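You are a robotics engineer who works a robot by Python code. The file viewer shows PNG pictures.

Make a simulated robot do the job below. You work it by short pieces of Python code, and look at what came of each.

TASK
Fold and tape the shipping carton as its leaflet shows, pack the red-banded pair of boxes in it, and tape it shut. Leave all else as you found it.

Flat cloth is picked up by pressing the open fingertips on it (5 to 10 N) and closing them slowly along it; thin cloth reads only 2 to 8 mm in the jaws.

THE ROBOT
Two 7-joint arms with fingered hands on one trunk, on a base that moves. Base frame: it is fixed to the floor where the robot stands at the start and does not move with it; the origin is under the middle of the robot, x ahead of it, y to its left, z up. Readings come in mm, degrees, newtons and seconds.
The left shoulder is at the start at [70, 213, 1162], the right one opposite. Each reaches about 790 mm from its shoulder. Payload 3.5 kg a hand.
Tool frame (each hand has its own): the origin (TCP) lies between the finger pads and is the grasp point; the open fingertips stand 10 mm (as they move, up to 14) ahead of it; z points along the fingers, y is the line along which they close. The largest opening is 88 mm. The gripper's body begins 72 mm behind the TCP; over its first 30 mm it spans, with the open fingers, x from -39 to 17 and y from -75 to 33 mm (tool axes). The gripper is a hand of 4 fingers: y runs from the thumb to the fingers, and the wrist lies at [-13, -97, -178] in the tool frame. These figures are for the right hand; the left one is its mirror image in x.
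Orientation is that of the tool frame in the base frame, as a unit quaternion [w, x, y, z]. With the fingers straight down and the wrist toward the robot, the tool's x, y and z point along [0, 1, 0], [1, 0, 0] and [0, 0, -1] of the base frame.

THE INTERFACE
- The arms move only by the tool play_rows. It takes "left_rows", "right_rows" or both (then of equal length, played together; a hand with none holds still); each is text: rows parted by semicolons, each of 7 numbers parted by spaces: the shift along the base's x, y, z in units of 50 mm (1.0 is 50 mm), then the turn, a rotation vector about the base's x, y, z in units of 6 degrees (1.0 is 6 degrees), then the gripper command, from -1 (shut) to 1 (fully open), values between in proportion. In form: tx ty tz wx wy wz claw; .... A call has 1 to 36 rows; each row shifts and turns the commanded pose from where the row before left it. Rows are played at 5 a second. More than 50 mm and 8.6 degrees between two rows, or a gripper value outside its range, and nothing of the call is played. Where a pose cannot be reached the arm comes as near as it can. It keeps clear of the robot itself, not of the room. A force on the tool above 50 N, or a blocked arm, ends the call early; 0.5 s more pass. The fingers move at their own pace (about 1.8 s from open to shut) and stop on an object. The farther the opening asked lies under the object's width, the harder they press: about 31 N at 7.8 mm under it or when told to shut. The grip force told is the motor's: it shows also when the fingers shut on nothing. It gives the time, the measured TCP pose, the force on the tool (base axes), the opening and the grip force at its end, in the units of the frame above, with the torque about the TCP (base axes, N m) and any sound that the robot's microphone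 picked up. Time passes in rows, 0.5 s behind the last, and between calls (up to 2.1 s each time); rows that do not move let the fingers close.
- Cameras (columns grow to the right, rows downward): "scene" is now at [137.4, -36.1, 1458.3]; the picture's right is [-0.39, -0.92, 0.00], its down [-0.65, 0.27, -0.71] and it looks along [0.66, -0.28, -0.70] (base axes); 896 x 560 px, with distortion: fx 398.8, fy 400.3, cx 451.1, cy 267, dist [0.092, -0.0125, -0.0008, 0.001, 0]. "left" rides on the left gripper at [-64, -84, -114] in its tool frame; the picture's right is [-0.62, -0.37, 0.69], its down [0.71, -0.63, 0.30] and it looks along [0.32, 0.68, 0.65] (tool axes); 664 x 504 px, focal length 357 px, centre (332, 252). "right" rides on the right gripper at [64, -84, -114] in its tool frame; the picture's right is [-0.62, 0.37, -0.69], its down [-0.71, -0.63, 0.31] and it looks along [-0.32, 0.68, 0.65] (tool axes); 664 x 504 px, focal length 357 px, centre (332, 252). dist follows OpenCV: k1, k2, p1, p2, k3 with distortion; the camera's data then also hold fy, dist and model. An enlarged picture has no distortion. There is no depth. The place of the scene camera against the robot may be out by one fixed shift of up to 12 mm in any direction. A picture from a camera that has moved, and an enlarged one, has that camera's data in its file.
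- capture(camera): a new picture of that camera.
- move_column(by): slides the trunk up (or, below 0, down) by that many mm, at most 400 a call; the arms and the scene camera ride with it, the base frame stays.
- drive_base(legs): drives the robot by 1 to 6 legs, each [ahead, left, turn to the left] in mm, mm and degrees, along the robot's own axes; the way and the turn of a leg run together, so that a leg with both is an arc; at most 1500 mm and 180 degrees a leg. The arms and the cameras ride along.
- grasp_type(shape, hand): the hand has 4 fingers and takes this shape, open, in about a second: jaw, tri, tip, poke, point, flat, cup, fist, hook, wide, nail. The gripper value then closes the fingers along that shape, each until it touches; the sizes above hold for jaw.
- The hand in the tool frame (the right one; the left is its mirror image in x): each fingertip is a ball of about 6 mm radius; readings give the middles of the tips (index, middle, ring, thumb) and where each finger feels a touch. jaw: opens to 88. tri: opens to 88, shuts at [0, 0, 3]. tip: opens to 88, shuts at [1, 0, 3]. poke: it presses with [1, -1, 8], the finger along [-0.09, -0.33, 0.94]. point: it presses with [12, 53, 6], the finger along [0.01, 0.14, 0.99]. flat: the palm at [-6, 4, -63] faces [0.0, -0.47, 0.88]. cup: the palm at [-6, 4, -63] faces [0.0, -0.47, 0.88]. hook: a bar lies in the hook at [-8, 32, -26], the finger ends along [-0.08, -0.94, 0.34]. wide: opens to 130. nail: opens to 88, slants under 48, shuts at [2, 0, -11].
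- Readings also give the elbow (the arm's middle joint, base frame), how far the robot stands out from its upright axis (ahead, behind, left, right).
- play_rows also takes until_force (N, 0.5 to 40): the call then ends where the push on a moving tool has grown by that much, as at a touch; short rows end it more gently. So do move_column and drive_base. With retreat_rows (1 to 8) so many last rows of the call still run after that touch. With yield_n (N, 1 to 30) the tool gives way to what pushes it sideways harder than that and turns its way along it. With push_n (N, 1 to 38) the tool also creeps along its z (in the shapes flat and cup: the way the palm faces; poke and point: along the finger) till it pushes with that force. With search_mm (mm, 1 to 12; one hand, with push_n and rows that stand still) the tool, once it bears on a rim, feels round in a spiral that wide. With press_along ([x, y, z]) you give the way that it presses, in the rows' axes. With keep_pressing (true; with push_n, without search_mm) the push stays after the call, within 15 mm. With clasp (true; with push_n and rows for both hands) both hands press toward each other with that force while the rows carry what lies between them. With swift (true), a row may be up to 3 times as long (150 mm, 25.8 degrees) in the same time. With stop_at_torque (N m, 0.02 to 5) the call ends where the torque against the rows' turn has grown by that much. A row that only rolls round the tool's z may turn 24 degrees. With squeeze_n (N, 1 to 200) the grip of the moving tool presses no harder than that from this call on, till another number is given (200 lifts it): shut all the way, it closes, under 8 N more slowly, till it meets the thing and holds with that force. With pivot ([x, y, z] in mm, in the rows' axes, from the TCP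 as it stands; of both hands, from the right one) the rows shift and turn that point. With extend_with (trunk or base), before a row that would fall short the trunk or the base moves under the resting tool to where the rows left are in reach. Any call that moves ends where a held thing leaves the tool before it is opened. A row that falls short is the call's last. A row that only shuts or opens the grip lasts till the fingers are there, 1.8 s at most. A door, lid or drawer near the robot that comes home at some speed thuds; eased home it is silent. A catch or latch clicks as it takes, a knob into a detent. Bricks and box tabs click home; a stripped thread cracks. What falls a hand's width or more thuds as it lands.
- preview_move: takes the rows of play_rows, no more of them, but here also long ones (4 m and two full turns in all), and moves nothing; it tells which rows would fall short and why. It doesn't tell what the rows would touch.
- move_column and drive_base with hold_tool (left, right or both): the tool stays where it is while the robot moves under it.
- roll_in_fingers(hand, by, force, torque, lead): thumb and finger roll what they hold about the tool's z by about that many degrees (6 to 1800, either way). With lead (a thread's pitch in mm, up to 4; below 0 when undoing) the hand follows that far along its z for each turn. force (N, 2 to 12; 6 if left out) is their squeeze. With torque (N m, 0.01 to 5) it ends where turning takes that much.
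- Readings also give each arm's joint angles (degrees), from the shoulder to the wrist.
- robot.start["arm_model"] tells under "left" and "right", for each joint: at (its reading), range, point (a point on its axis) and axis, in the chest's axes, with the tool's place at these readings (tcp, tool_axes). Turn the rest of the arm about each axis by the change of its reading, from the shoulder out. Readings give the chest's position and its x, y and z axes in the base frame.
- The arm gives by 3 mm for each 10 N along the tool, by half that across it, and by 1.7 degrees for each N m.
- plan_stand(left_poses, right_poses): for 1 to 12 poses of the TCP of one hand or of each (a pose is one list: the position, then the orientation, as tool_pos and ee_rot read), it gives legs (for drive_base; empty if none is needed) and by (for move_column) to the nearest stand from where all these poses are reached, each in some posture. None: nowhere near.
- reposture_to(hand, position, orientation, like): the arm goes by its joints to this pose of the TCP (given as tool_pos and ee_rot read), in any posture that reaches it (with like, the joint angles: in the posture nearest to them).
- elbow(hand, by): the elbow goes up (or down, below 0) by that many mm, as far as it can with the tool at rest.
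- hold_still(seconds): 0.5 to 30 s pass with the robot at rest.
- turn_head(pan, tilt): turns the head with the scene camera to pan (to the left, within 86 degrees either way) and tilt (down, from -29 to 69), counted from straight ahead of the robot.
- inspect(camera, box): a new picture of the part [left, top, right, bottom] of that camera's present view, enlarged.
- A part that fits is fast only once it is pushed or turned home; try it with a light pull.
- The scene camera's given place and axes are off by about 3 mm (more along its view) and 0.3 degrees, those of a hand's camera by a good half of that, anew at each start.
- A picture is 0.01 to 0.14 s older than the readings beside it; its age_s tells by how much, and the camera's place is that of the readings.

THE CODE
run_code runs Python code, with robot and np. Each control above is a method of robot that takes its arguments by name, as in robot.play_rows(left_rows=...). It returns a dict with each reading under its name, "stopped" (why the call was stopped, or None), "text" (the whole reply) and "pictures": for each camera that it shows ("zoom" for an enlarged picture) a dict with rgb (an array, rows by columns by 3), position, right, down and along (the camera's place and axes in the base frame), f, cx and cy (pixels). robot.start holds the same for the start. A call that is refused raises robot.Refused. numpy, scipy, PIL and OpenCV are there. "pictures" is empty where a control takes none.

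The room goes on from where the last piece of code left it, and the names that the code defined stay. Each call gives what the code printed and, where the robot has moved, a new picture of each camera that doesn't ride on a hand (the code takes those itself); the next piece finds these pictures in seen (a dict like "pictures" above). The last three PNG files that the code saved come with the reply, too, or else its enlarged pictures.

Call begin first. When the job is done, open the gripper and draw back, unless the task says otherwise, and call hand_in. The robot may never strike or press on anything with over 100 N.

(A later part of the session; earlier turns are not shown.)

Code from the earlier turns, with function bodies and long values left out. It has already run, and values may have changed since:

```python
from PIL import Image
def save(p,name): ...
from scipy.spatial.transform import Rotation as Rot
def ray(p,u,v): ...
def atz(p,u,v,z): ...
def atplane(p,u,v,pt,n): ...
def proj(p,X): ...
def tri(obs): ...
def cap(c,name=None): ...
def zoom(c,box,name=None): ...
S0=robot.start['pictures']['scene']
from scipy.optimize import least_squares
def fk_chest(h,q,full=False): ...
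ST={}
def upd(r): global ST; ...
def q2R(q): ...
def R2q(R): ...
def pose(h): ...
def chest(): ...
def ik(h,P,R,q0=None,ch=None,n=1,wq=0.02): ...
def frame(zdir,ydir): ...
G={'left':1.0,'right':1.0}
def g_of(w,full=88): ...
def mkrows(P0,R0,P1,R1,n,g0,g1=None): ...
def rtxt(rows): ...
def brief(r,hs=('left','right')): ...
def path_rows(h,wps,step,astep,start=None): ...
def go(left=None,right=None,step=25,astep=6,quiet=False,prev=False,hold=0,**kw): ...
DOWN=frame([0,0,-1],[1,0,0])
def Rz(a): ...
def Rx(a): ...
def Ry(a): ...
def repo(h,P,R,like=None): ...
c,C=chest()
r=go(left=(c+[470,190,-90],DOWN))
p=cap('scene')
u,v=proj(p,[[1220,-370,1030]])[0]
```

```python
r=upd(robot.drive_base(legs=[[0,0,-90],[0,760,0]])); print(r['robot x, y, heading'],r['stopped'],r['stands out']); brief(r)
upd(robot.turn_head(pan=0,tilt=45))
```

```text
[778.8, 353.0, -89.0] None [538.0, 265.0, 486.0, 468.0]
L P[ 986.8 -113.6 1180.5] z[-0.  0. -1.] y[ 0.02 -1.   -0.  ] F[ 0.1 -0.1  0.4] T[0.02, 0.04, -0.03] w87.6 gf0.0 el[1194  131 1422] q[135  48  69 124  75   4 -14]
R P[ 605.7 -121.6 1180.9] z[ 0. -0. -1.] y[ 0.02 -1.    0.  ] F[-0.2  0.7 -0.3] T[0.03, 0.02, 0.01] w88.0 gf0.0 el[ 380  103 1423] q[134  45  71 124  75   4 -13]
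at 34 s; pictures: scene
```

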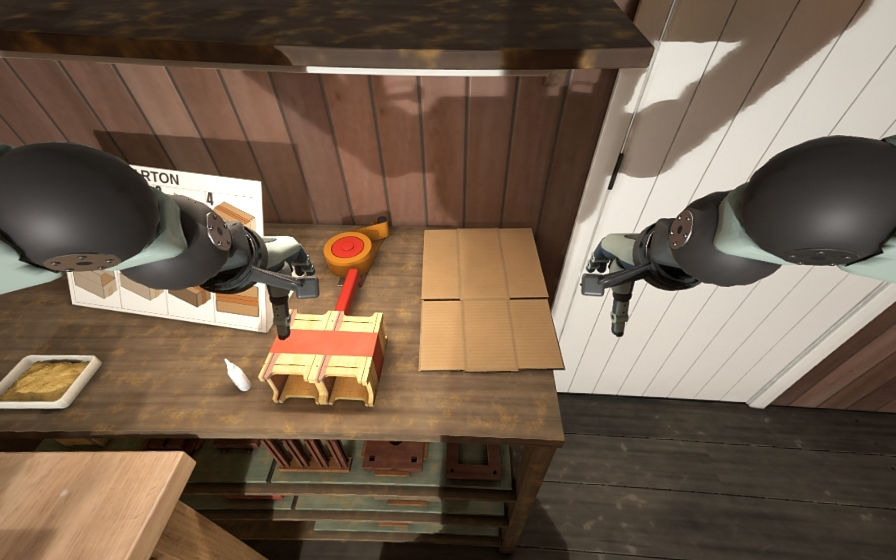

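```python
S1=cap('scene')
Zg=zoom('scene',[290,205,430,320],'a.png')
Zp=zoom('scene',[215,295,405,420],'b.png')
Zc=zoom('scene',[390,215,600,385],'c.png')
print(S1['position'])
print('corner',tri([(S0,373,323),(S1,565,440)]))
print('c nl',tri([(S0,443,308),(S1,563,368)]))
print('c fl',tri([(S0,395,224),(S1,419,370)]))
print('c fr',tri([(S0,545,180),(S1,424,229)]))
print('wb',tri([(S0,311,167),(S1,196,459)]))
```

```text
[ 779.5  210.3 1567.9]
corner (array([595.6, -72.4, 885.6]), [6.2, 6.2])
c nl (array([ 574.3, -200. ,  892.5]), [4.4, 4.4])
c fl (array([ 847.2, -192.3,  889.4]), [4.4, 4.4])
c fr (array([ 862. , -597.6,  896.8]), [2.3, 2.3])
wb (array([1205.3,  -53.4,  863.3]), [10.7, 10.7])
at 34 s; pictures: a.png, b.png, c.png
```

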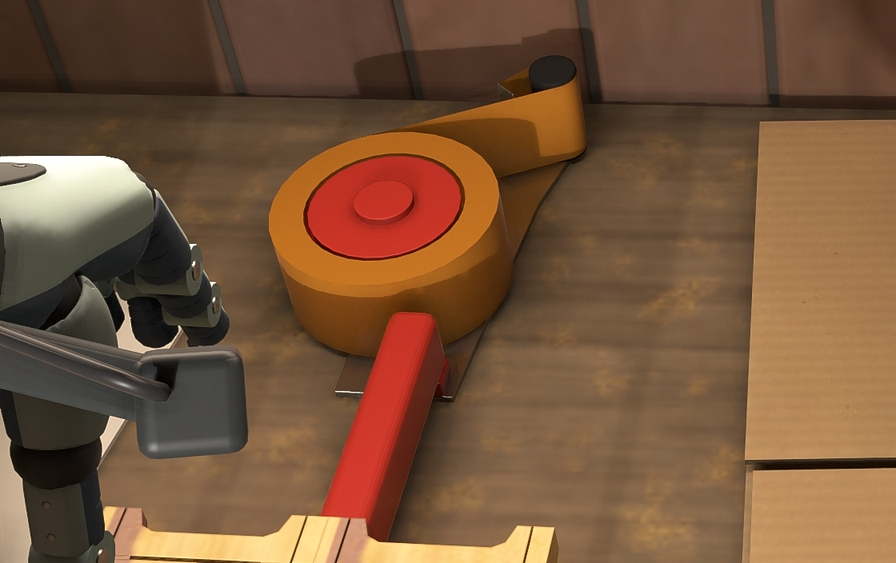

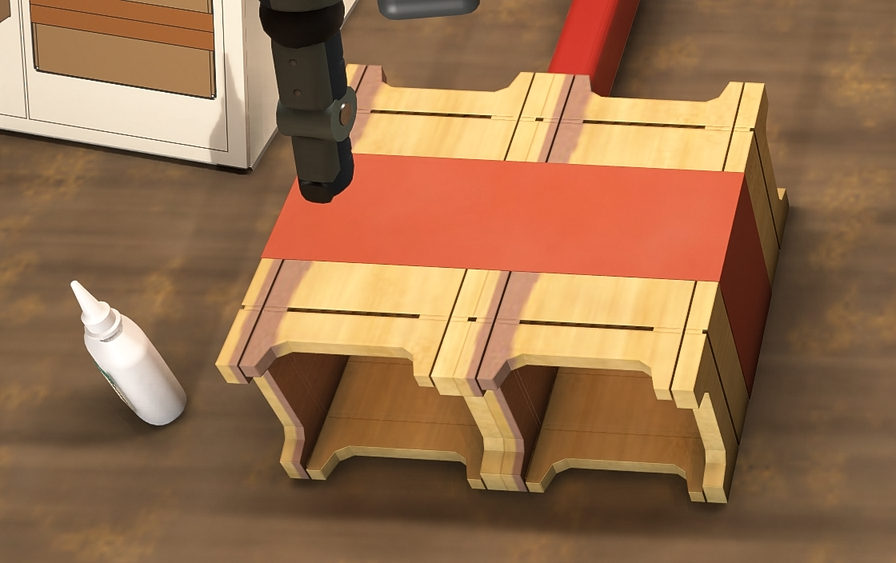

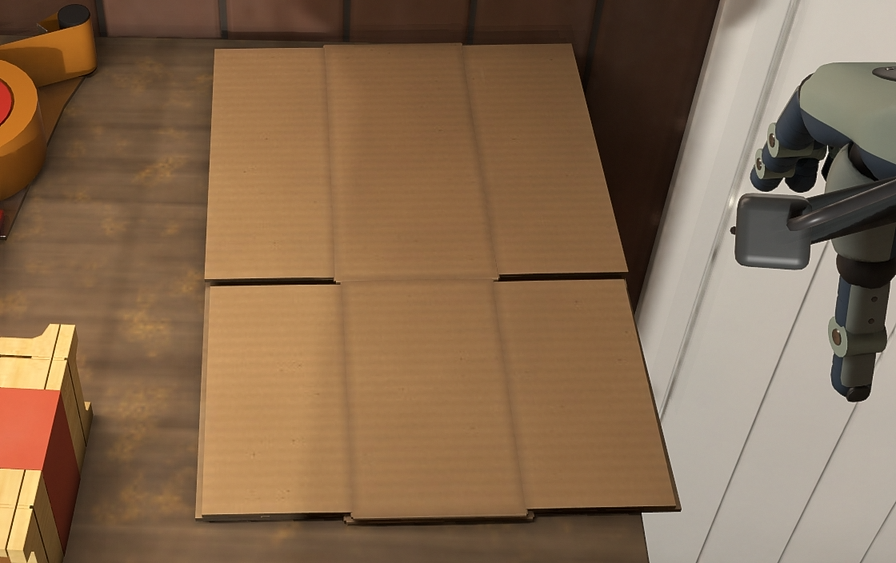

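```python
from PIL import ImageDraw
def tips(h):
    P,R=pose(h); return np.array(ST[h+'_fingertips'])@R.T+P
def mark(p,pts,name,rad=3,lines=None,col='cyan',scale=1):
    im=Image.fromarray(np.asarray(p['rgb']).astype('uint8')); 
    if scale!=1: im=im.resize((int(im.width*scale),int(im.height*scale)),Image.LANCZOS)
    d=ImageDraw.Draw(im)
    if pts is not None and len(pts):
        for u,v in proj(p,pts)*scale: d.ellipse([u-rad,v-rad,u+rad,v+rad],outline=col)
    for a,b in (lines or []):
        q=proj(p,np.linspace(a,b,8))*scale; d.line([tuple(x) for x in q],fill=col)
    im.save(name)
zt=zoom('scene',[560,230,680,350]); mark(zt,tips('right'),'a.png')
FD=frame([0,0,-1],[0,-1,0])
r=go(left=([1060,-330,1130],FD))
L1=cap('left','b.png')
```

```text
L P[1059.4 -328.5 1128.7] z[-0.  0. -1.] y[-0.01 -1.   -0.  ] F[ 0.1  0.3 -0.2] T[-0.02, 0.01, 0.02] w87.6 gf0.0 el[1121   40 1370] q[115  29  55  59  48 -11 -53]
  | left joints allow a turn about the tool's z of: [50.0, -40.0]
at 37 s; pictures: scene, a.png, b.png
```

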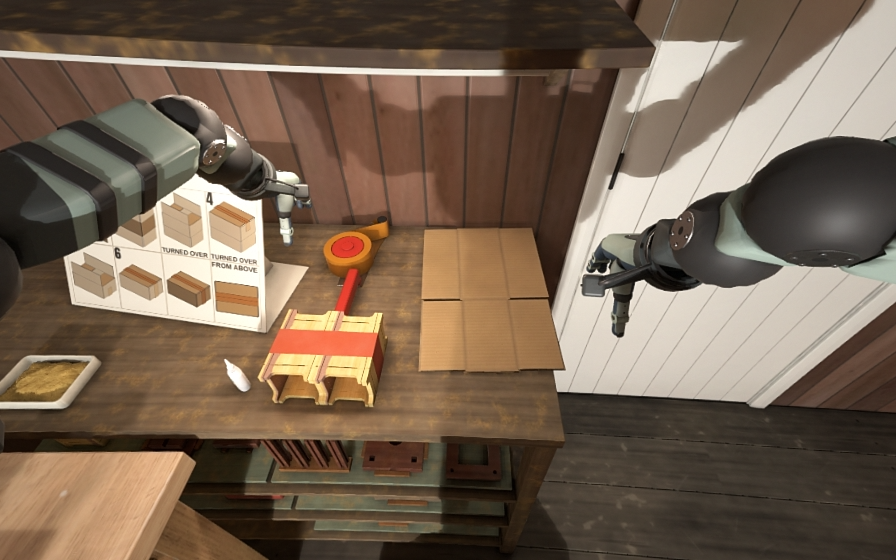

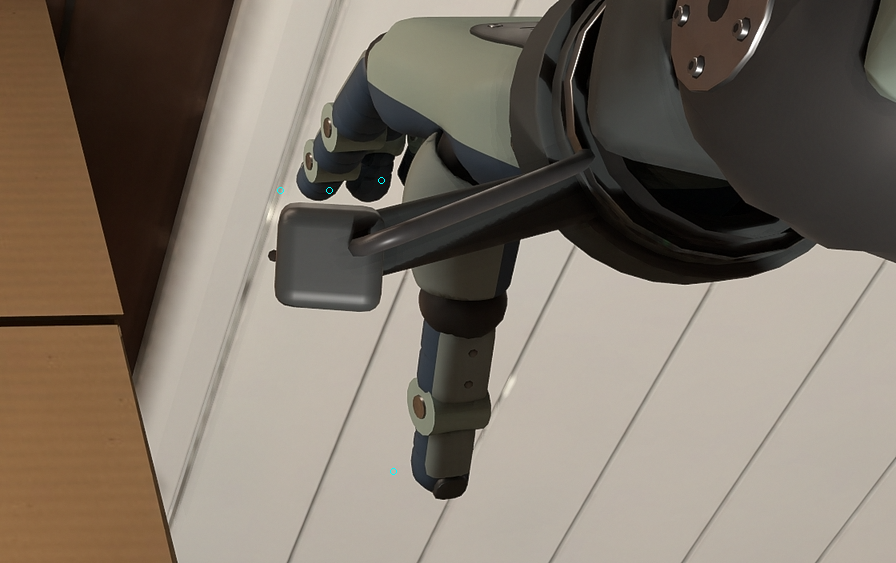

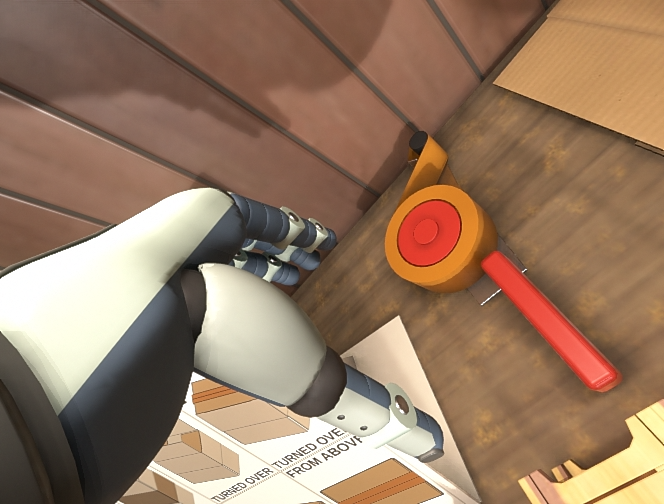

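```python
zl=zoom('scene',[60,165,280,335],'a.png')
Lz1=zoom('left',[360,110,510,230],'b.png')
r=go(left=([1040,-400,1040],FD))
L2=cap('left','c.png')
```

```text
L P[1043.3 -398.2 1046.3] z[ 0.  0. -1.] y[ 0.01 -1.    0.  ] F[-0.2 -0.9  0.4] T[-0.02, -0.01, -0.04] w87.6 gf0.1 el[1012   -9 1254] q[ 92   5  16  12  14 -41 -23]
  | left hand out of reach, approached as far as the arm can: row 5 (row 5: the arm is stretched; short by 7.0 mm and 0.0 degrees)
  | left joints allow a turn about the tool's z of: [0.0, -20.0]
at 39 s; pictures: scene, a.png, b.png, c.png
```

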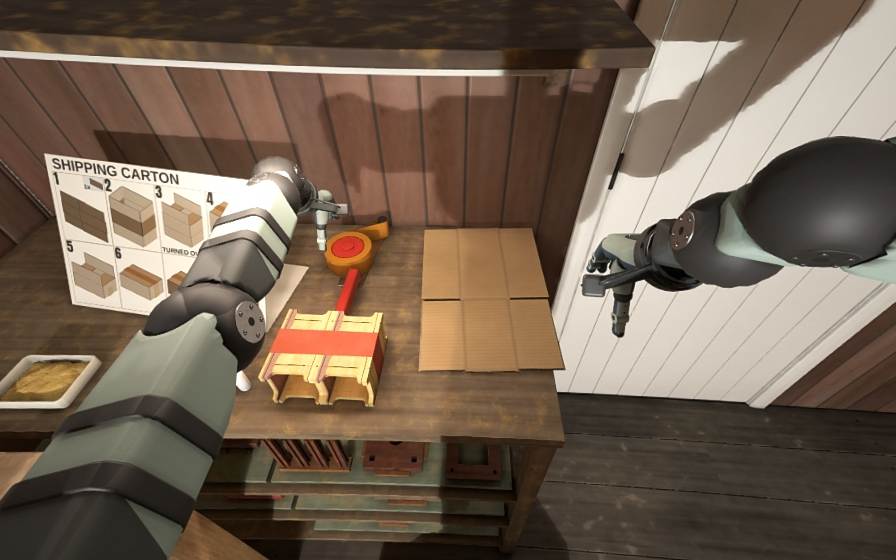

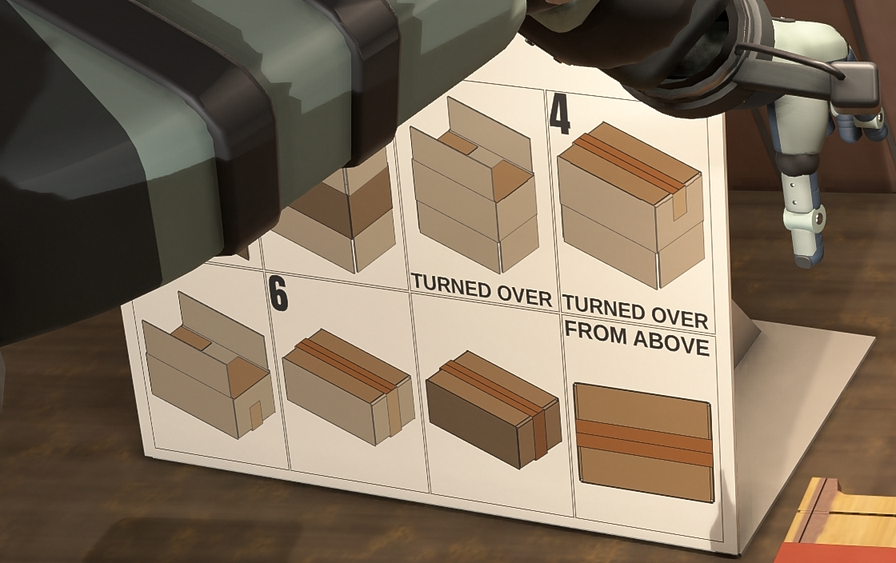

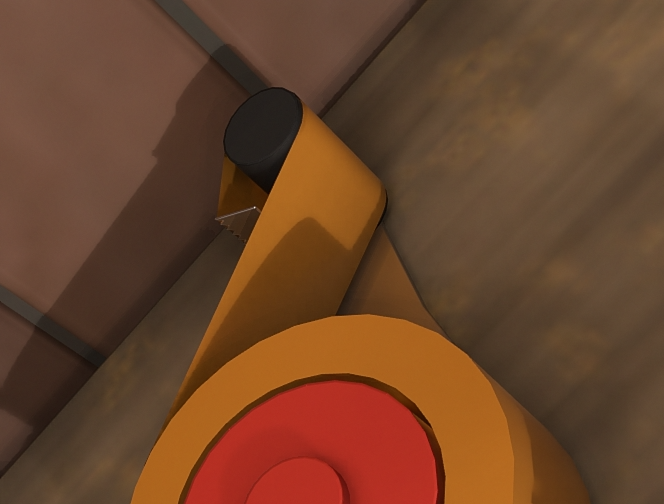

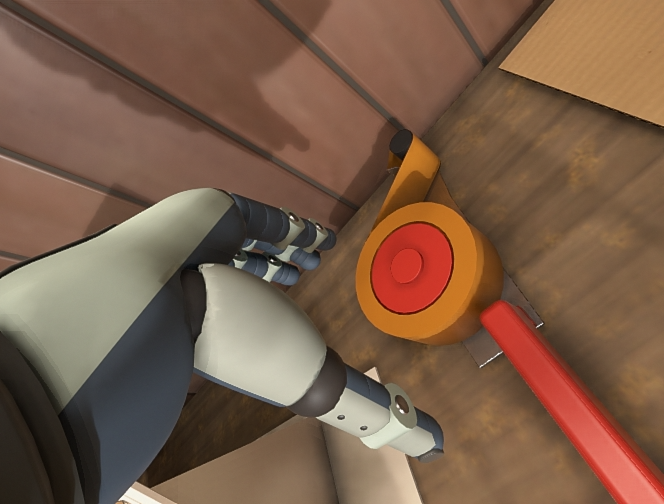

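```python
Lz2=zoom('left',[345,110,485,220],'a.png')
r=go(left=[([1000,-330,1130],FD),([960,-150,1200],FD)])
r=go(left=([850,-150,1200],FD))
zl=zoom('scene',[35,145,280,335])
save(zl,'b.png')
L3=cap('left','c.png')
```

```text
L P[ 960.1 -149.1 1203.7] z[ 0.   -0.01 -1.  ] y[ 0.   -1.    0.01] F[ 0.5 -0.1  0.5] T[-0.02, 0.0, -0.01] w87.6 gf0.1 el[1141  140 1484] q[148  34  49 115  56  -4 -14]
  | left joints allow a turn about the tool's z of: [230.0, -90.0]
L P[ 848.1 -149.8 1199.1] z[-0.    0.01 -1.  ] y[-0.01 -1.   -0.01] F[-1.   0.2  0. ] T[0.02, 0.0, 0.0] w87.6 gf0.1 el[1047  103 1500] q[144  15  56 109  56  -7   0]
  | left joints allow a turn about the tool's z of: [230.0, -60.0]
at 44 s; pictures: scene, a.png, b.png, c.png
```

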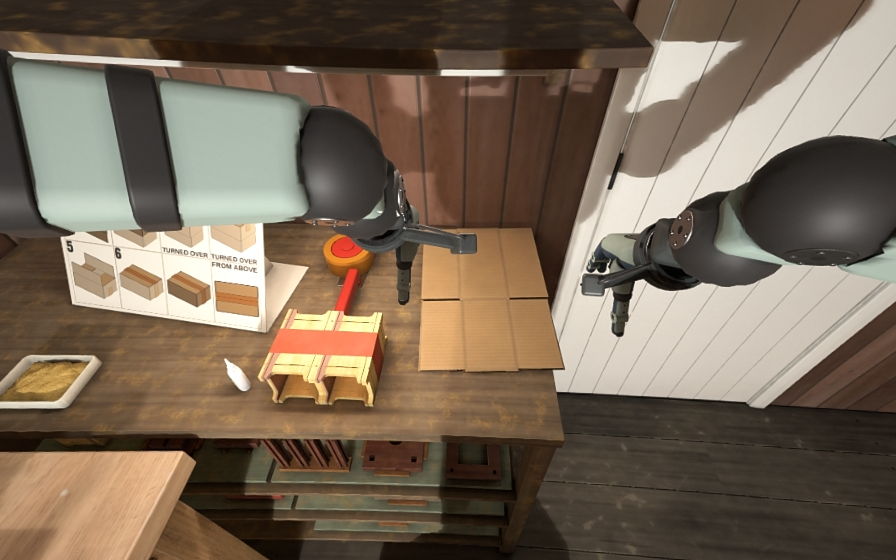

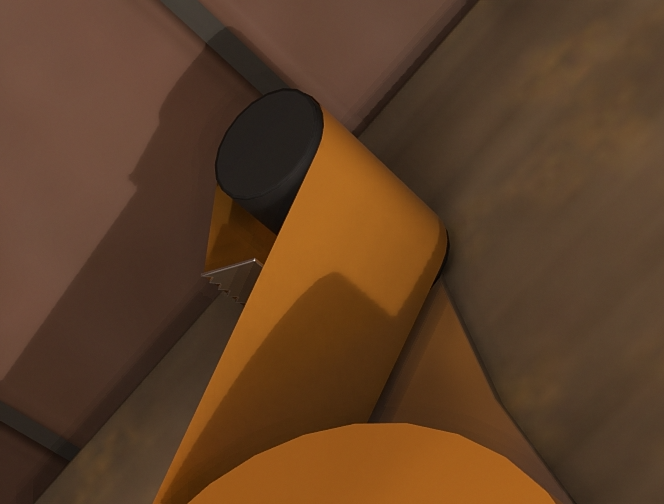

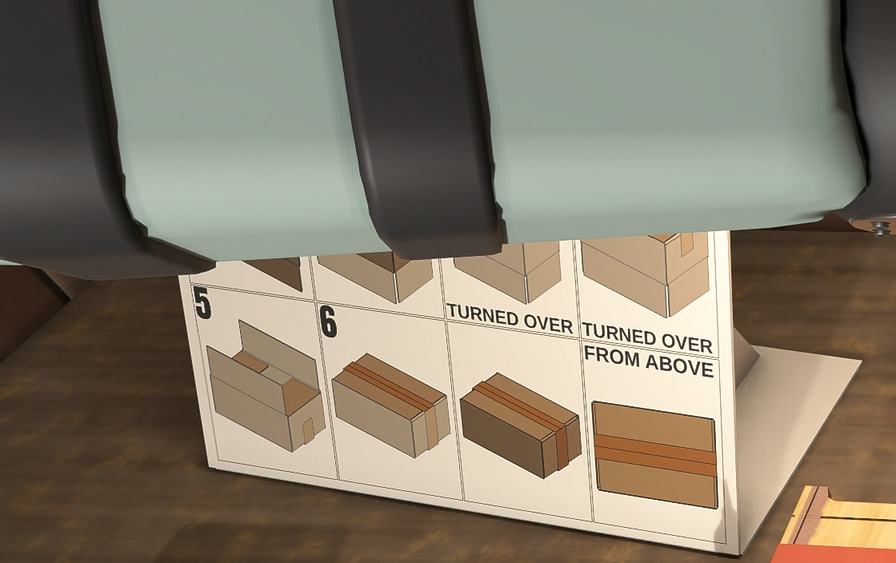

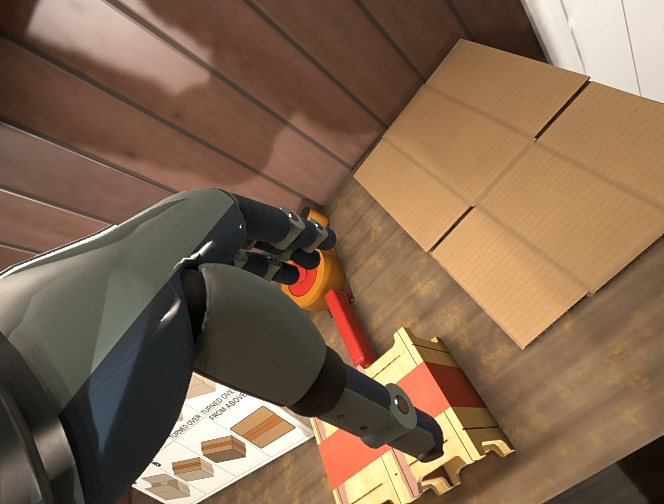

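```python
feats={
'c_xmax_wall':[(Zc,215,49,-89),(L1,494,84,None),(L2,499,68,None),(L3,353,176,None),(S0,545,180,0)],
'c_xmax_front':[(Zc,203,512,-89),(L3,523,348,None),(S0,395.5,224,0)],
'c_xmin_wall':[(Zc,571,43,-89),(L3,461,40,None)],
'slot_xmax':[(Zc,205,279,-89),(L3,428,251,None),(S0,463,203.5,0)],
'slot_xmin':[(Zc,627,272,-89),(L3,589,77,None),(S0,522.5,278.5,0)],
'hub':[(Zg,383,201,-89),(L1,425,231,None),(L2,405,266,None),(S0,477.5,141,0)],
'roller':[(Zg,552,71,-89),(Lz1,263,128,None),(Lz2,270,145,None),(S0,522,146,0)],
'blade_tip':[(Zg,498,84,-89),(Lz1,216,219,None),(Lz2,203,275,None)],
'blade_root':[(Zg,513,93,-89),(Lz1,255,208,None),(Lz2,255,260,None)],
'plate1':[(Zg,335,393,-89),(L1,481,304,None),(L2,480,366,None)],
'plate2':[(Zg,453,399,-89),(L1,527,269,None),(L2,545,323,None)],
}
def sh(p,s,hd):
    if hd is None: return p
    q=dict(p); q['position']=np.array(p['position'])+Rz(hd)@s; return q
names=list(feats)
def res(x):
    s=x[:3]; out=[]
    for i,n in enumerate(names):
        X=x[3+3*i:6+3*i]
        for p,u,v,hd in feats[n]:
            o,d=ray(sh(p,s,hd),u,v); out+=list(np.cross(d,X-o))
    return np.array(out)
x0=np.r_[0,0,0,np.concatenate([tri([f[:3] for f in feats[n]])[0] for n in names])]
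s=least_squares(res,x0); SH=s.x[:3]; print('shift',SH,'rms',np.sqrt(np.mean(s.fun**2)))
for i,n in enumerate(names): print(n,s.x[3+3*i:6+3*i], tri([f[:3] for f in feats[n] if f[3] is None]) if sum(f[3] is None for f in feats[n])>1 else '')
mark(sh(zt,SH,-89),tips('right'),'a.png')
```

```text
shift [ 1.2  9.8 -4.4] rms 0.6299202088323481
c_xmax_wall [ 869.8 -592.8  890.9] (array([ 871.3, -586.2,  897. ]), [0.6, 0.8, 0.8])
c_xmax_front [ 854.1 -188.6  884.2] 
c_xmin_wall [ 586.3 -622.3  874.8] 
slot_xmax [ 862.4 -361.4  887.2] 
slot_xmin [ 585.  -366.4  892.3] 
hub [1040.5 -479.6  936.6] (array([1039.1, -473.9,  943.3]), [0.2, 0.2])
roller [ 973.5 -579.2  935.3] (array([ 973.1, -587.7,  927.7]), [0.3, 0.3])
blade_tip [1000.4 -572.3  932.3] (array([1000.4, -573.3,  931.7]), [0.4, 0.4])
blade_root [ 991.2 -561.7  934.3] (array([ 991.2, -563.7,  932.3]), [0.3, 0.3])
plate1 [1057.6 -404.9  881.6] (array([1056.7, -404. ,  884.3]), [0.1, 0.1])
plate2 [1001.7 -399.8  883.7] (array([1001.6, -399.6,  884.2]), [0.0, 0.0])
at 44 s; pictures: a.png
```

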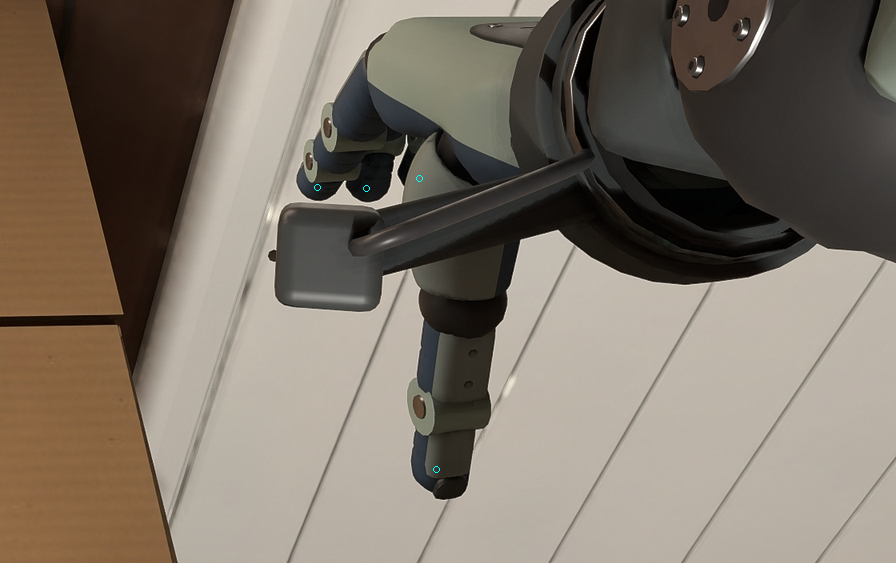

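```python
def fixp(c,p):
    return sh(p,SH,ST['robot x, y, heading'][2]) if c=='scene' else p
def cap(c,name=None):
    p=fixp(c,robot.capture(camera=c)['pictures'][c])
    if name: save(p,name)
    return p
def zoom(c,box,name=None):
    p=fixp(c,robot.inspect(camera=c,box=[int(b) for b in box])['pictures']['zoom'])
    if name: save(p,name)
    return p
Zc_=sh(Zc,SH,-89); Zg_=sh(Zg,SH,-89); Zp_=sh(Zp,SH,-89); S1_=sh(S1,SH,-89); S0_=sh(S0,SH,0)
for n,(u,v) in dict(a=(215,49),b=(323,45),c=(462,43),d=(571,43),e=(205,279),f=(333,278),g=(498,274),h=(627,272),i=(209,286),i2=(341,284),j=(494,281),k=(625,279),l=(203,512),m=(351,512),n=(527,509),o=(675,504),p=(347,517),q=(533,515)).items():
    print(n,atz(Zc_,u,v,888))
print('table',atz(S1_,565,440,880),atz(S1_,200,437,880),atz(S1_,300,225,880),atz(S1_,420,227,880))
print('gun')
for n,(u,v,z) in dict(rollL=(269,215,934),rollR=(500,200,934),hub=(383,201,937),roller=(552,71,934),rl=(529,72,934),rr=(576,70,934),bt=(498,84,933),br=(513,93,933),h1=(398,313,925),h2=(432,314,925)).items(): print(n,atz(Zg_,u,v,z))
print('handle end',tri([(L1,606,377),(S0_,412,164)]), 'handle root',tri([(L1,490,257),(L2,490,308),(Zg_,415,315)]))
print('pair', tri([(Zp_,766,84),(L3,403,328)]), tri([(Zp_,743,173),(S0_,388,174)]))
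for u,v in [(766,84),(743,173),(722,281),(697,392),(217,365),(350,66),(298,178),(261,258)]: print(atz(Zp_,u,v,975))
for u,v in [(728,502),(281,474),(790,205),(160,415)]: print(atz(Zp_,u,v,880))
```

```text
a [ 870.5 -596.8  888. ]
b [ 785.8 -602.8  888. ]
c [ 676.2 -606.9  888. ]
d [ 590.2 -608.1  888. ]
e [ 862.7 -361.2  888. ]
f [ 778.2 -363.2  888. ]
g [ 668.9 -368.2  888. ]
h [ 583.1 -371.2  888. ]
i [ 859.7 -355.2  888. ]
i2 [ 772.9 -358.1  888. ]
j [ 672.  -362.1  888. ]
k [ 585.4 -365.1  888. ]
l [ 852.4 -188.1  888. ]
m [ 768.2 -189.3  888. ]
n [ 667.8 -192.7  888. ]
o [ 582.9 -197.1  888. ]
p [ 770.5 -186.1  888. ]
q [ 664.8 -188.9  888. ]
table [603.9 -67.6 880. ] [1207.3  -69.6  880. ] [1202.4 -619.7  880. ] [ 884.1 -618.   880. ]
gun
rollL [1092.9 -470.1  934. ]
rollR [ 985.4 -482.1  934. ]
hub [1039.8 -477.3  937. ]
roller [ 973.9 -580.4  934. ]
rl [ 985.6 -579.4  934. ]
rr [ 961.8 -581.4  934. ]
bt [1000.3 -570.7  933. ]
br [ 991.6 -563.6  933. ]
h1 [1022.9 -414.9  925. ]
h2 [1007.3 -414.5  925. ]
handle end (array([1019.9, -288.4,  924.3]), [0.6, 0.6]) handle root (array([1015.4, -414.9,  923.7]), [1.0, 0.9, 0.1])
pair (array([ 923.2, -253.4,  974.8]), [0.4, 0.4]) (array([ 925. , -205.1,  972.4]), [4.6, 4.6])
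[ 922.8 -252.8  975. ]
[ 925.9 -208.7  975. ]
[ 926.8 -159.9  975. ]
[ 928.8 -114.4  975. ]
[1102.8 -122.6  975. ]
[1095.5 -259.8  975. ]
[1099.3 -203.9  975. ]
[1101.8 -167.4  975. ]
[ 931.4 -119.3  880. ]
[1111.2 -128.5  880. ]
[ 924.4 -259.1  880. ]
[1168.9 -153.2  880. ]
at 44 s; pictures: none, as the robot has not moved
```

```python
r=go(left=([980,-110,1190],FD),quiet=True)
r=upd(robot.drive_base(legs=[[55,-70,-1]])); print(r['robot x, y, heading'],r['stopped'],r['stands out'])
Rr=frame([0.45,-0.25,-0.85],[0.8,-0.35,0.3])
for e,q,pts in ik('right',[500,-330,930],Rr,q0=ST['right_joint angles'],n=4): print(round(e,1),np.round(q),np.round(pts[3]))
r=go(right=[([480,-250,1080],Rr),([490,-330,915],Rr)])
R1=cap('right','a.png')
```

```text
[708.1, 299.9, -89.9] None [540.0, 265.0, 462.0, 474.0]
0.0 [  69.   37.   74.   43.   -7.  -52. -108.] [ 337.   -7. 1176.]
0.0 [ 69.  31.  55.  32. -39. -51. -80.] [ 359.  -15. 1164.]
16.5 [ 65.  24. 144.   9.  72. -24. 170.] [ 389.  -34. 1176.]
0.0 [  68.   37.   82.   43.    6.  -52. -119.] [ 336.   -5. 1174.]
R P[ 492.9 -328.4  914.5] z[ 0.46 -0.25 -0.85] y[ 0.79 -0.33  0.52] F[-0.1 -0.5  0. ] T[-0.03, 0.0, -0.02] w88.0 gf0.0 el[ 350   -4 1159] q[  67   34   69   36  -18  -55 -100]
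  | right joints allow a turn about the tool's z of: [170.0, -10.0]
at 53 s; pictures: scene, a.png
```

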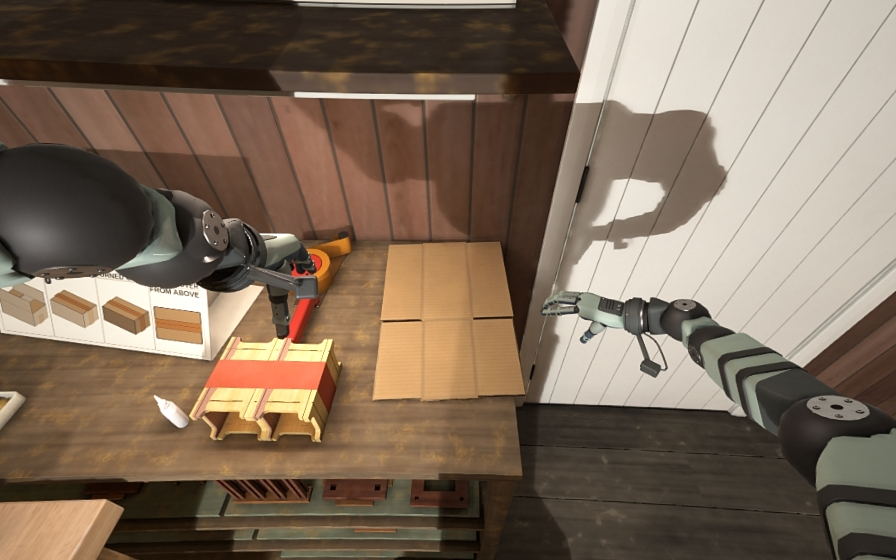

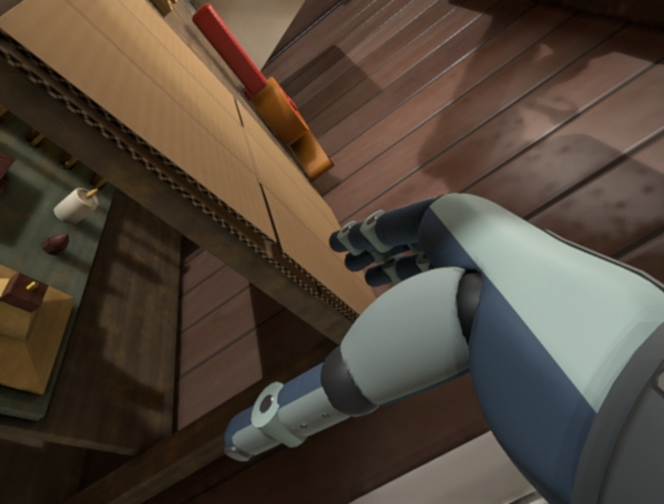

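```python
Rz1=zoom('right',[200,170,370,330],'a.png')
Rz2=zoom('right',[0,0,170,150],'b.png')
S2=cap('scene')
Zc2=zoom('scene',[365,370,465,420],'c.png')
print(R1['position'])
```

```text
[ 402.  -212.5  967.4]
at 53 s; pictures: a.png, b.png, c.png
```

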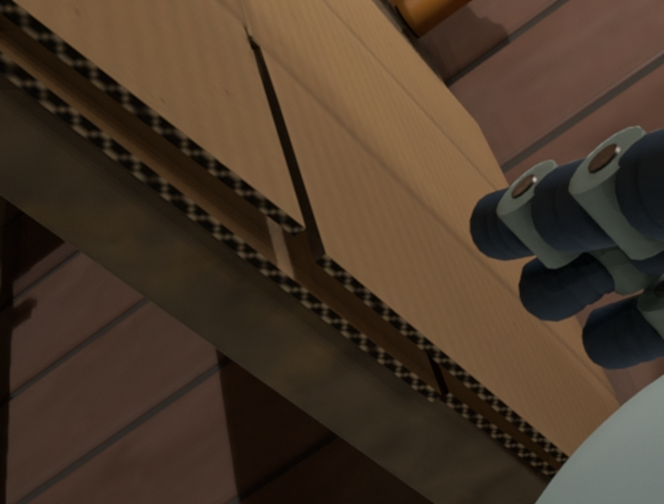

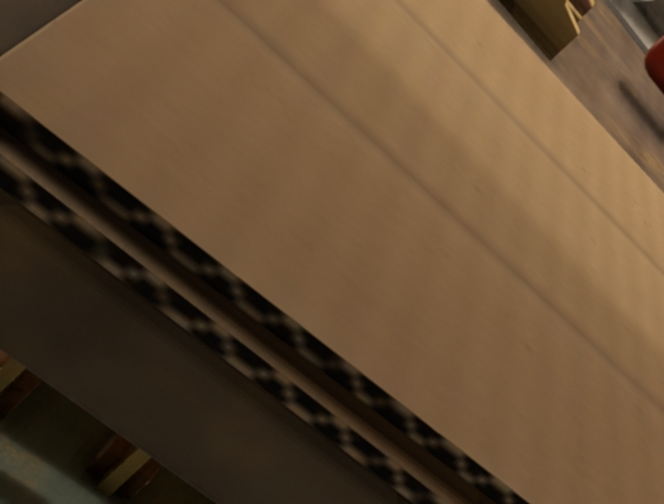

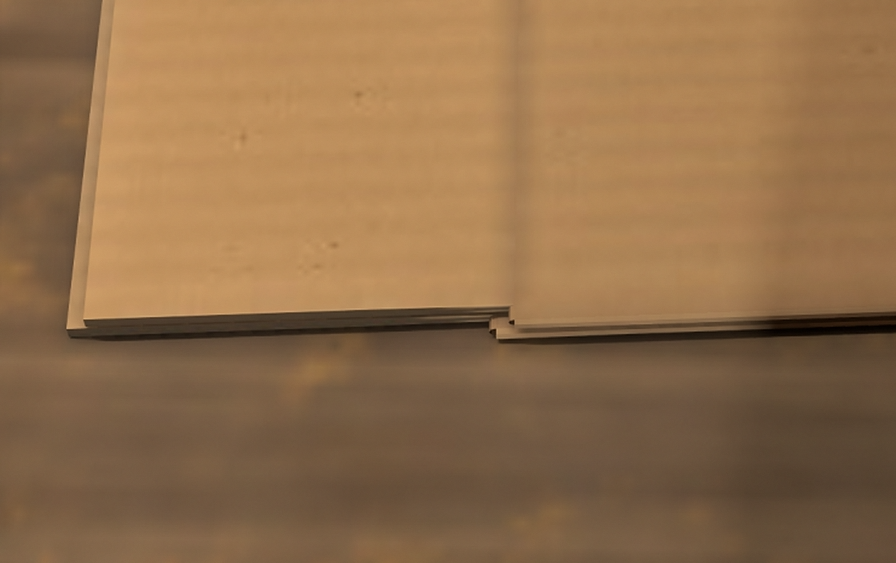

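```python
r=go(right=([470,-260,990],Rr),quiet=True)
r=go(left=[([800,-220,1100],FD),([725,-345,915],FD)])
def F(h,n=0.6):
    r=upd(robot.hold_still(seconds=n)); return np.array(r[h+'_contact_force'])
print('zero',F('left',1))
for z in [908,905,902,899,896,894]:
    r=go(left=([725,-345,z],FD),quiet=True,until_force=6,step=3)
    f=F('left'); print(z,ST['left_tool_pos'],f)
    if f[2]>4: break
print(r['text'])
```

```text
L P[ 725.  -344.7  915. ] z[ 0. -0. -1.] y[ 0. -1.  0.] F[-0.4  0.5 -0.1] T[0.0, 0.02, -0.03] w87.6 gf0.0 el[ 866  -65 1275] q[ 95  -7  39  56  36   6 -14]
  | left joints allow a turn about the tool's z of: [70.0, -20.0]
zero [-0.1 -0.2 -0.5]
908 [725.5, -344.6, 907.2] [ 0.6 -0.9 -0.1]
905 [725.9, -344.1, 907.0] [0.6 0.2 0.8]
902 [724.8, -346.4, 901.8] [0.2 0.3 3.4]
899 [725.4, -345.5, 903.2] [2.7 3.  6.9]
time_s: 64.3
left_tool_pos: [724.7, -346.8, 901.8]
left_ee_rot: [0.001, 1.0, 0.001, 0.0]
left_contact_force: [1.2, 2.6, 7.3]
left_wrist_torque: [-0.37, -0.09, 0.09]
left_width: 87.3
left_grasp_force: 0.1
left_shape: jaw
left_fingertips: [[-5.8, 49.3, 3.0], [9.9, 50.2, 3.3], [22.6, 48.9, 0.1], [0.0, -50.2, 0.5]]
left_touch: [-, [8.3, 51.9, 9.1], -, -]
left_joint angles: [92.1, -8.2, 38.2, 52.6, 34.9, 5.3, -14.9]
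left_elbow: [859.1, -62.6, 1262.9]
right_tool_pos: [467.9, -258.3, 991.9]
right_ee_rot: [0.239, 0.807, 0.525, 0.126]
right_contact_force: [-0.1, 0.3, 0.7]
right_wrist_torque: [0.01, -0.02, 0.07]
right_width: 88.0
right_grasp_force: 0.1
right_shape: jaw
right_fingertips: [[5.2, 48.4, 1.9], [-9.2, 49.2, 3.1], [-23.6, 50.0, -0.2], [0.4, -50.2, 0.8]]
right_joint angles: [86.3, 59.0, 58.9, 78.4, -9.0, -41.1, -106.7]
right_elbow: [253.8, 58.8, 1248.1]
left joints allow a turn about the tool's z of: [60.0, -20.0]
trunk travel left (down, up): [-836.0, 4.0]
robot x, y, heading: [708.4, 300.1, -89.8]
stands out: [709.0, 265.0, 271.0, 524.0]
chest position: [705.6, 295.7, 1273.6]
chest axes: [[-0.0006, -1.0, -0.0023], [1.0, -0.0006, 0.0014], [-0.0014, -0.0023, 1.0]]
head pan, tilt: [-0.1, 45.1]
at 65 s; pictures: scene
```

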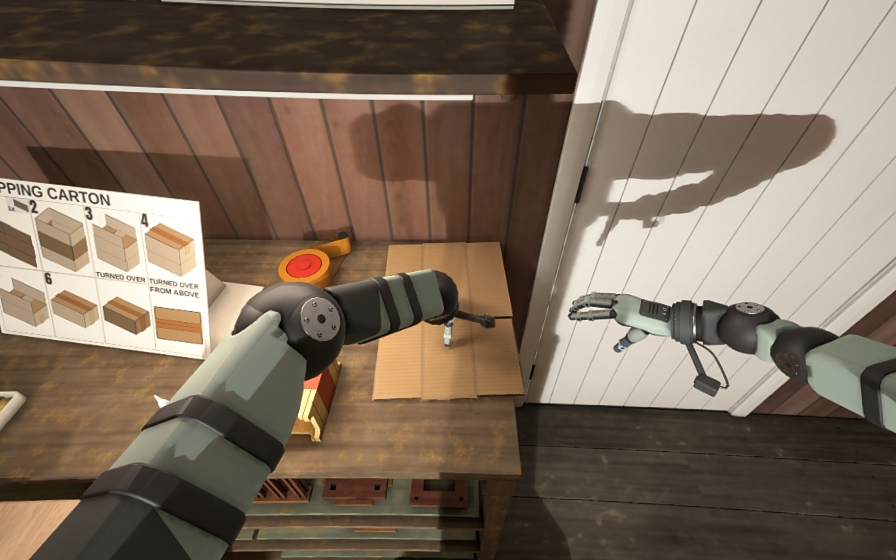

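```python
def rel(left=None,right=None,n=1,quiet=False,**kw):
    """left/right: (dP, rotvec_deg[, g]) relative to the commanded pose, or list of (dP,rv,g,n)"""
    rows={}
    for h,w in (('left',left),('right',right)):
        if w is None: continue
        segs=w if isinstance(w,list) else [tuple(w)+((None,) if len(w)==2 else ())+(n,)]
        rows[h]=[]
        for d,rv,g,k in segs:
            if g is not None: G[h]=g
            rows[h]+=[list(np.array(d,float)/50/k)+list(np.array(rv,float)/6/k)+[G[h]]]*k
    r=upd(robot.play_rows(**{h+'_rows':rtxt(rows[h]) for h in rows},**kw))
    if not quiet or r.get('stopped'): brief(r,tuple(rows))
    return r
O=[0,0,0]
_brief=brief
def brief(r,hs=('left','right')):
    r=dict(r); r['text']='\n'.join(l for l in r['text'].split('\n') if 'joints allow' not in l); _brief(r,hs)
r=rel(left=(O,O),n=3)
r=rel(left=[([0,0,-2],[-3.3,0,0],None,3),(O,O,None,2)])
```

```text
L P[ 725.4 -345.6  902.7] z[-0. -0. -1.] y[ 0. -1.  0.] F[1.6 2.9 6.7] T[-0.4, -0.05, 0.13] w88.0 gf0.0 el[ 859  -63 1263] q[ 92  -8  38  53  35   6 -15]
  | left_mean force: [1.84, 2.82, 7.46]
  | left_touch: [-, [8.1, 52.2, 9.2], -, -]
  | right_mean force: [0.1, -0.15, 0.29]
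L P[ 723.5 -345.4  900.2] z[-0.   -0.05 -1.  ] y[ 0.   -1.    0.05] F[0.3 0.9 5.7] T[-0.11, -0.03, 0.01] w88.0 gf0.1 el[ 866  -60 1263] q[ 92  -8  38  56  34  10 -13]
  | left_mean force: [0.71, 1.48, 6.0]
  | left_touch: [-, [8.7, 53.9, 8.6], -, [0.0, -51.2, 5.9]]
  | right_mean force: [-0.02, -0.04, 0.19]
at 67 s; pictures: scene
```

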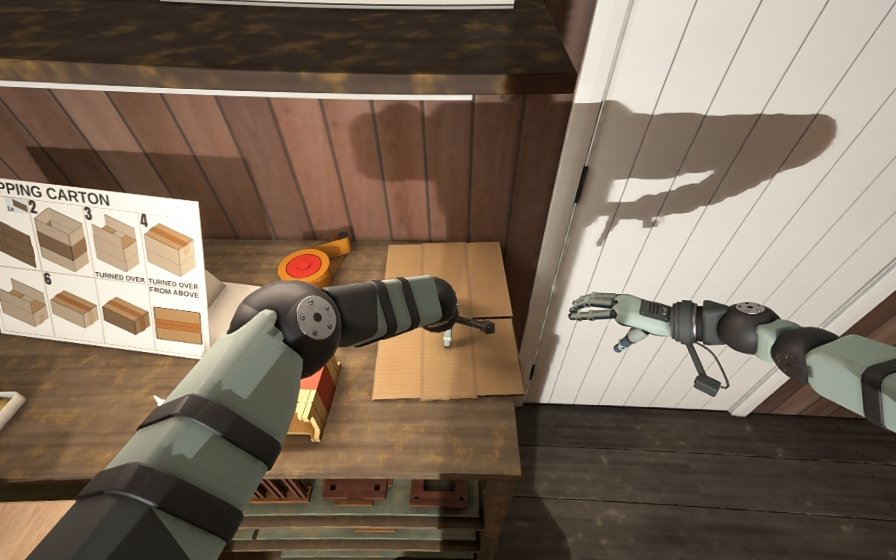

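```python
r=rel(left=[([-5,50,0],[0,0,-1.2],None,6),(O,O,None,2)])
r=rel(left=[([-5,50,0],[0,0,-1.2],None,6),(O,O,None,2)])
```

```text
L P[ 720.3 -296.7  899.8] z[-0.   -0.06 -1.  ] y[-0.02 -1.    0.06] F[ 0.2 -1.9  5.7] T[-0.29, -0.03, 0.08] w88.0 gf0.1 el[ 881  -66 1286] q[97 -4 41 74 37 21 -9]
  | left_mean force: [0.39, -1.93, 5.43]
  | left_touch: [-, [8.9, 54.3, 8.1], -, [-0.1, -50.7, 6.4]]
  | right_mean force: [-0.11, -0.04, -0.1]
L P[ 714.4 -244.5  898.8] z[-0.   -0.05 -1.  ] y[-0.04 -1.    0.05] F[ 1.3 -1.5  3.5] T[-0.23, -0.06, 0.03] w81.8 gf0.1 el[ 885  -63 1299] q[99 -3 43 87 42 29 -1]
  | left_mean force: [0.39, -0.75, 3.45]
  | left_touch: [-, [8.7, 52.1, 9.9], -, -]
  | right_mean force: [0.14, -0.24, -0.77]
at 71 s; pictures: scene
```

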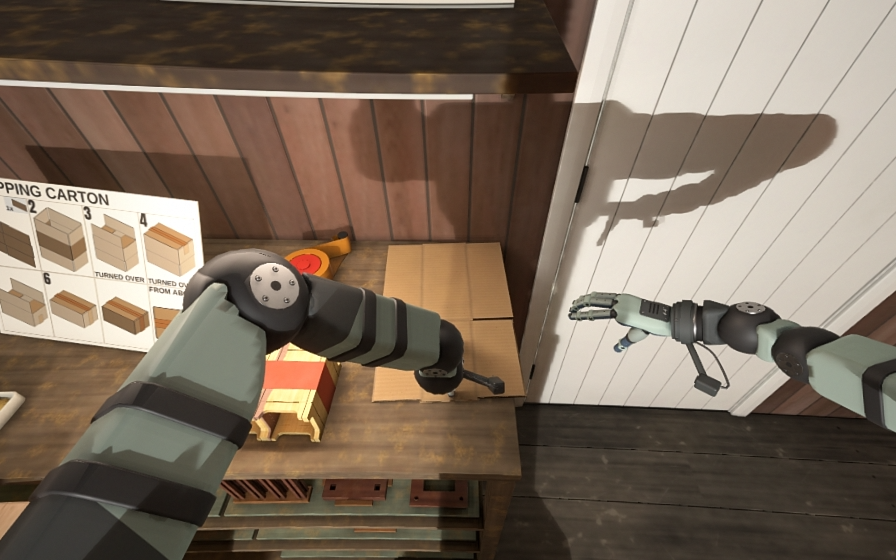

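```python
r=rel(left=([0,0,60],O),n=3)
z=zoom('scene',[555,275,665,365],'a.png')
z=zoom('left',[220,180,360,300],'b.png')
z=zoom('left',[330,360,470,480],'c.png')
```

```text
L P[ 714.9 -245.1  957.2] z[-0.   -0.04 -1.  ] y[-0.04 -1.    0.04] F[ 0.2 -0.3 -0.5] T[-0.01, 0.01, -0.04] w81.8 gf0.1 el[ 894  -57 1342] q[108  -1  46  93  46  24   1]
at 76 s; pictures: scene, a.png, b.png, c.png
```

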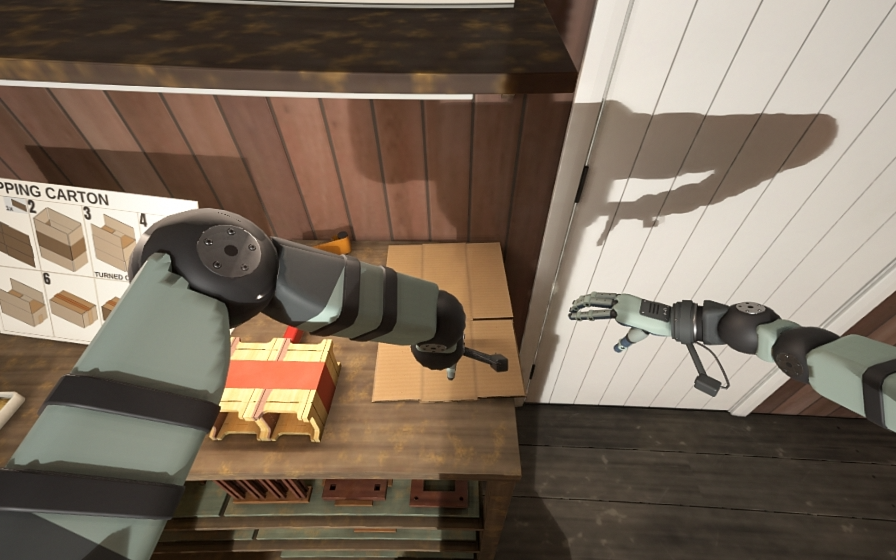

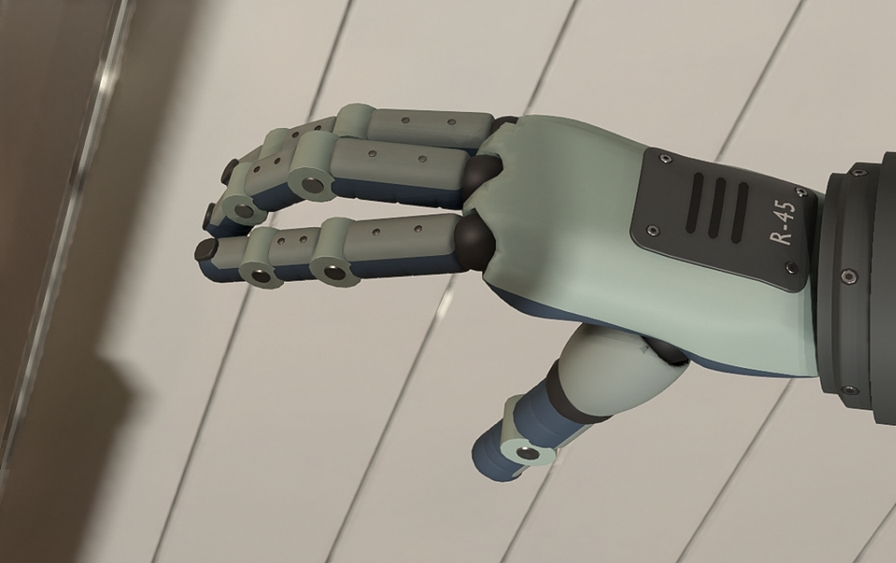

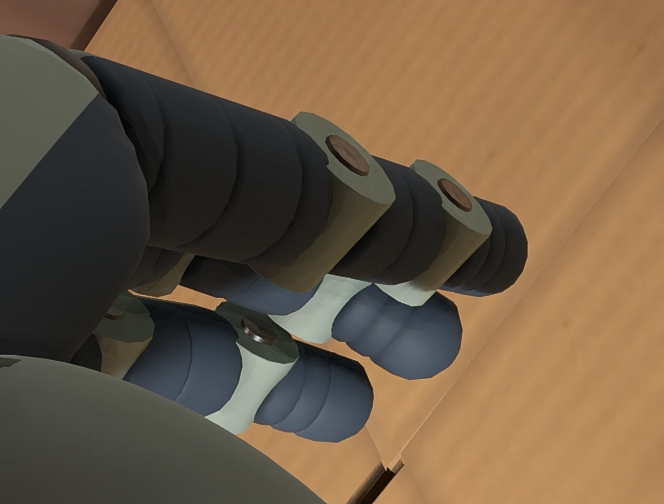

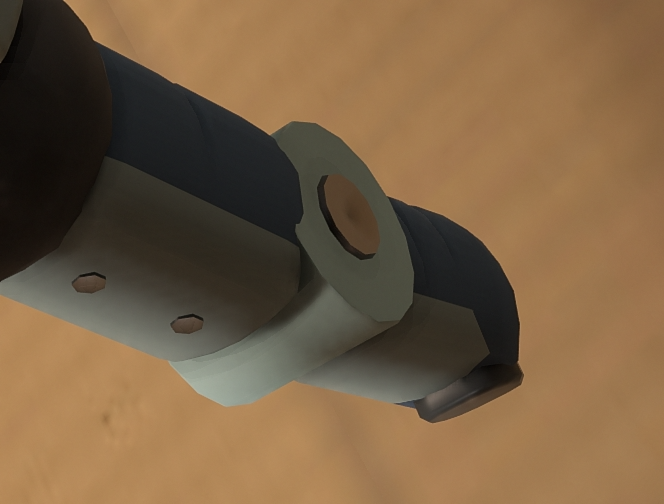

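```python
print(ST['left_fingertips'])
r=upd(robot.grasp_type(shape='jaw',hand='left')); print(ST['left_fingertips'],ST['left_width'])
# show right hand side-on to the scene camera
Rs=frame([0.75,-0.65,0.0],[0.45,0.5,-0.74])
Rs=frame([0.9,0.15,-0.4],[0.0,-0.85,-0.3])
for e,q,pts in ik('right',[520,-200,1150],Rs,q0=ST['right_joint angles'],n=1): print(round(e,1),np.round(q),np.round(pts[3]))
r=go(right=([520,-200,1150],Rs))
p=cap('scene'); print(proj(p,[pose('right')[0]]))
```

```text
[[-5.8, 49.3, 3.0], [9.4, 49.7, 3.1], [22.6, 48.9, 0.1], [-1.6, -50.0, 1.1]]
[[-5.8, 49.3, 3.0], [9.4, 49.7, 3.1], [22.6, 48.9, 0.1], [-1.6, -50.0, 1.1]] 81.8
0.0 [106.  73.  73. 109.  29. -22.  -8.] [ 217.  118. 1294.]
R P[ 522.6 -202.8 1148.7] z[ 0.9   0.16 -0.4 ] y[ 0.01 -0.94 -0.34] F[ 1.  -0.8 -0.2] T[-0.02, 0.02, -0.01] w88.0 gf0.1 el[ 220  121 1297] q[106  73  72 109  28 -22  -8]
[[592.8 295.9]]
at 84 s; pictures: scene
```

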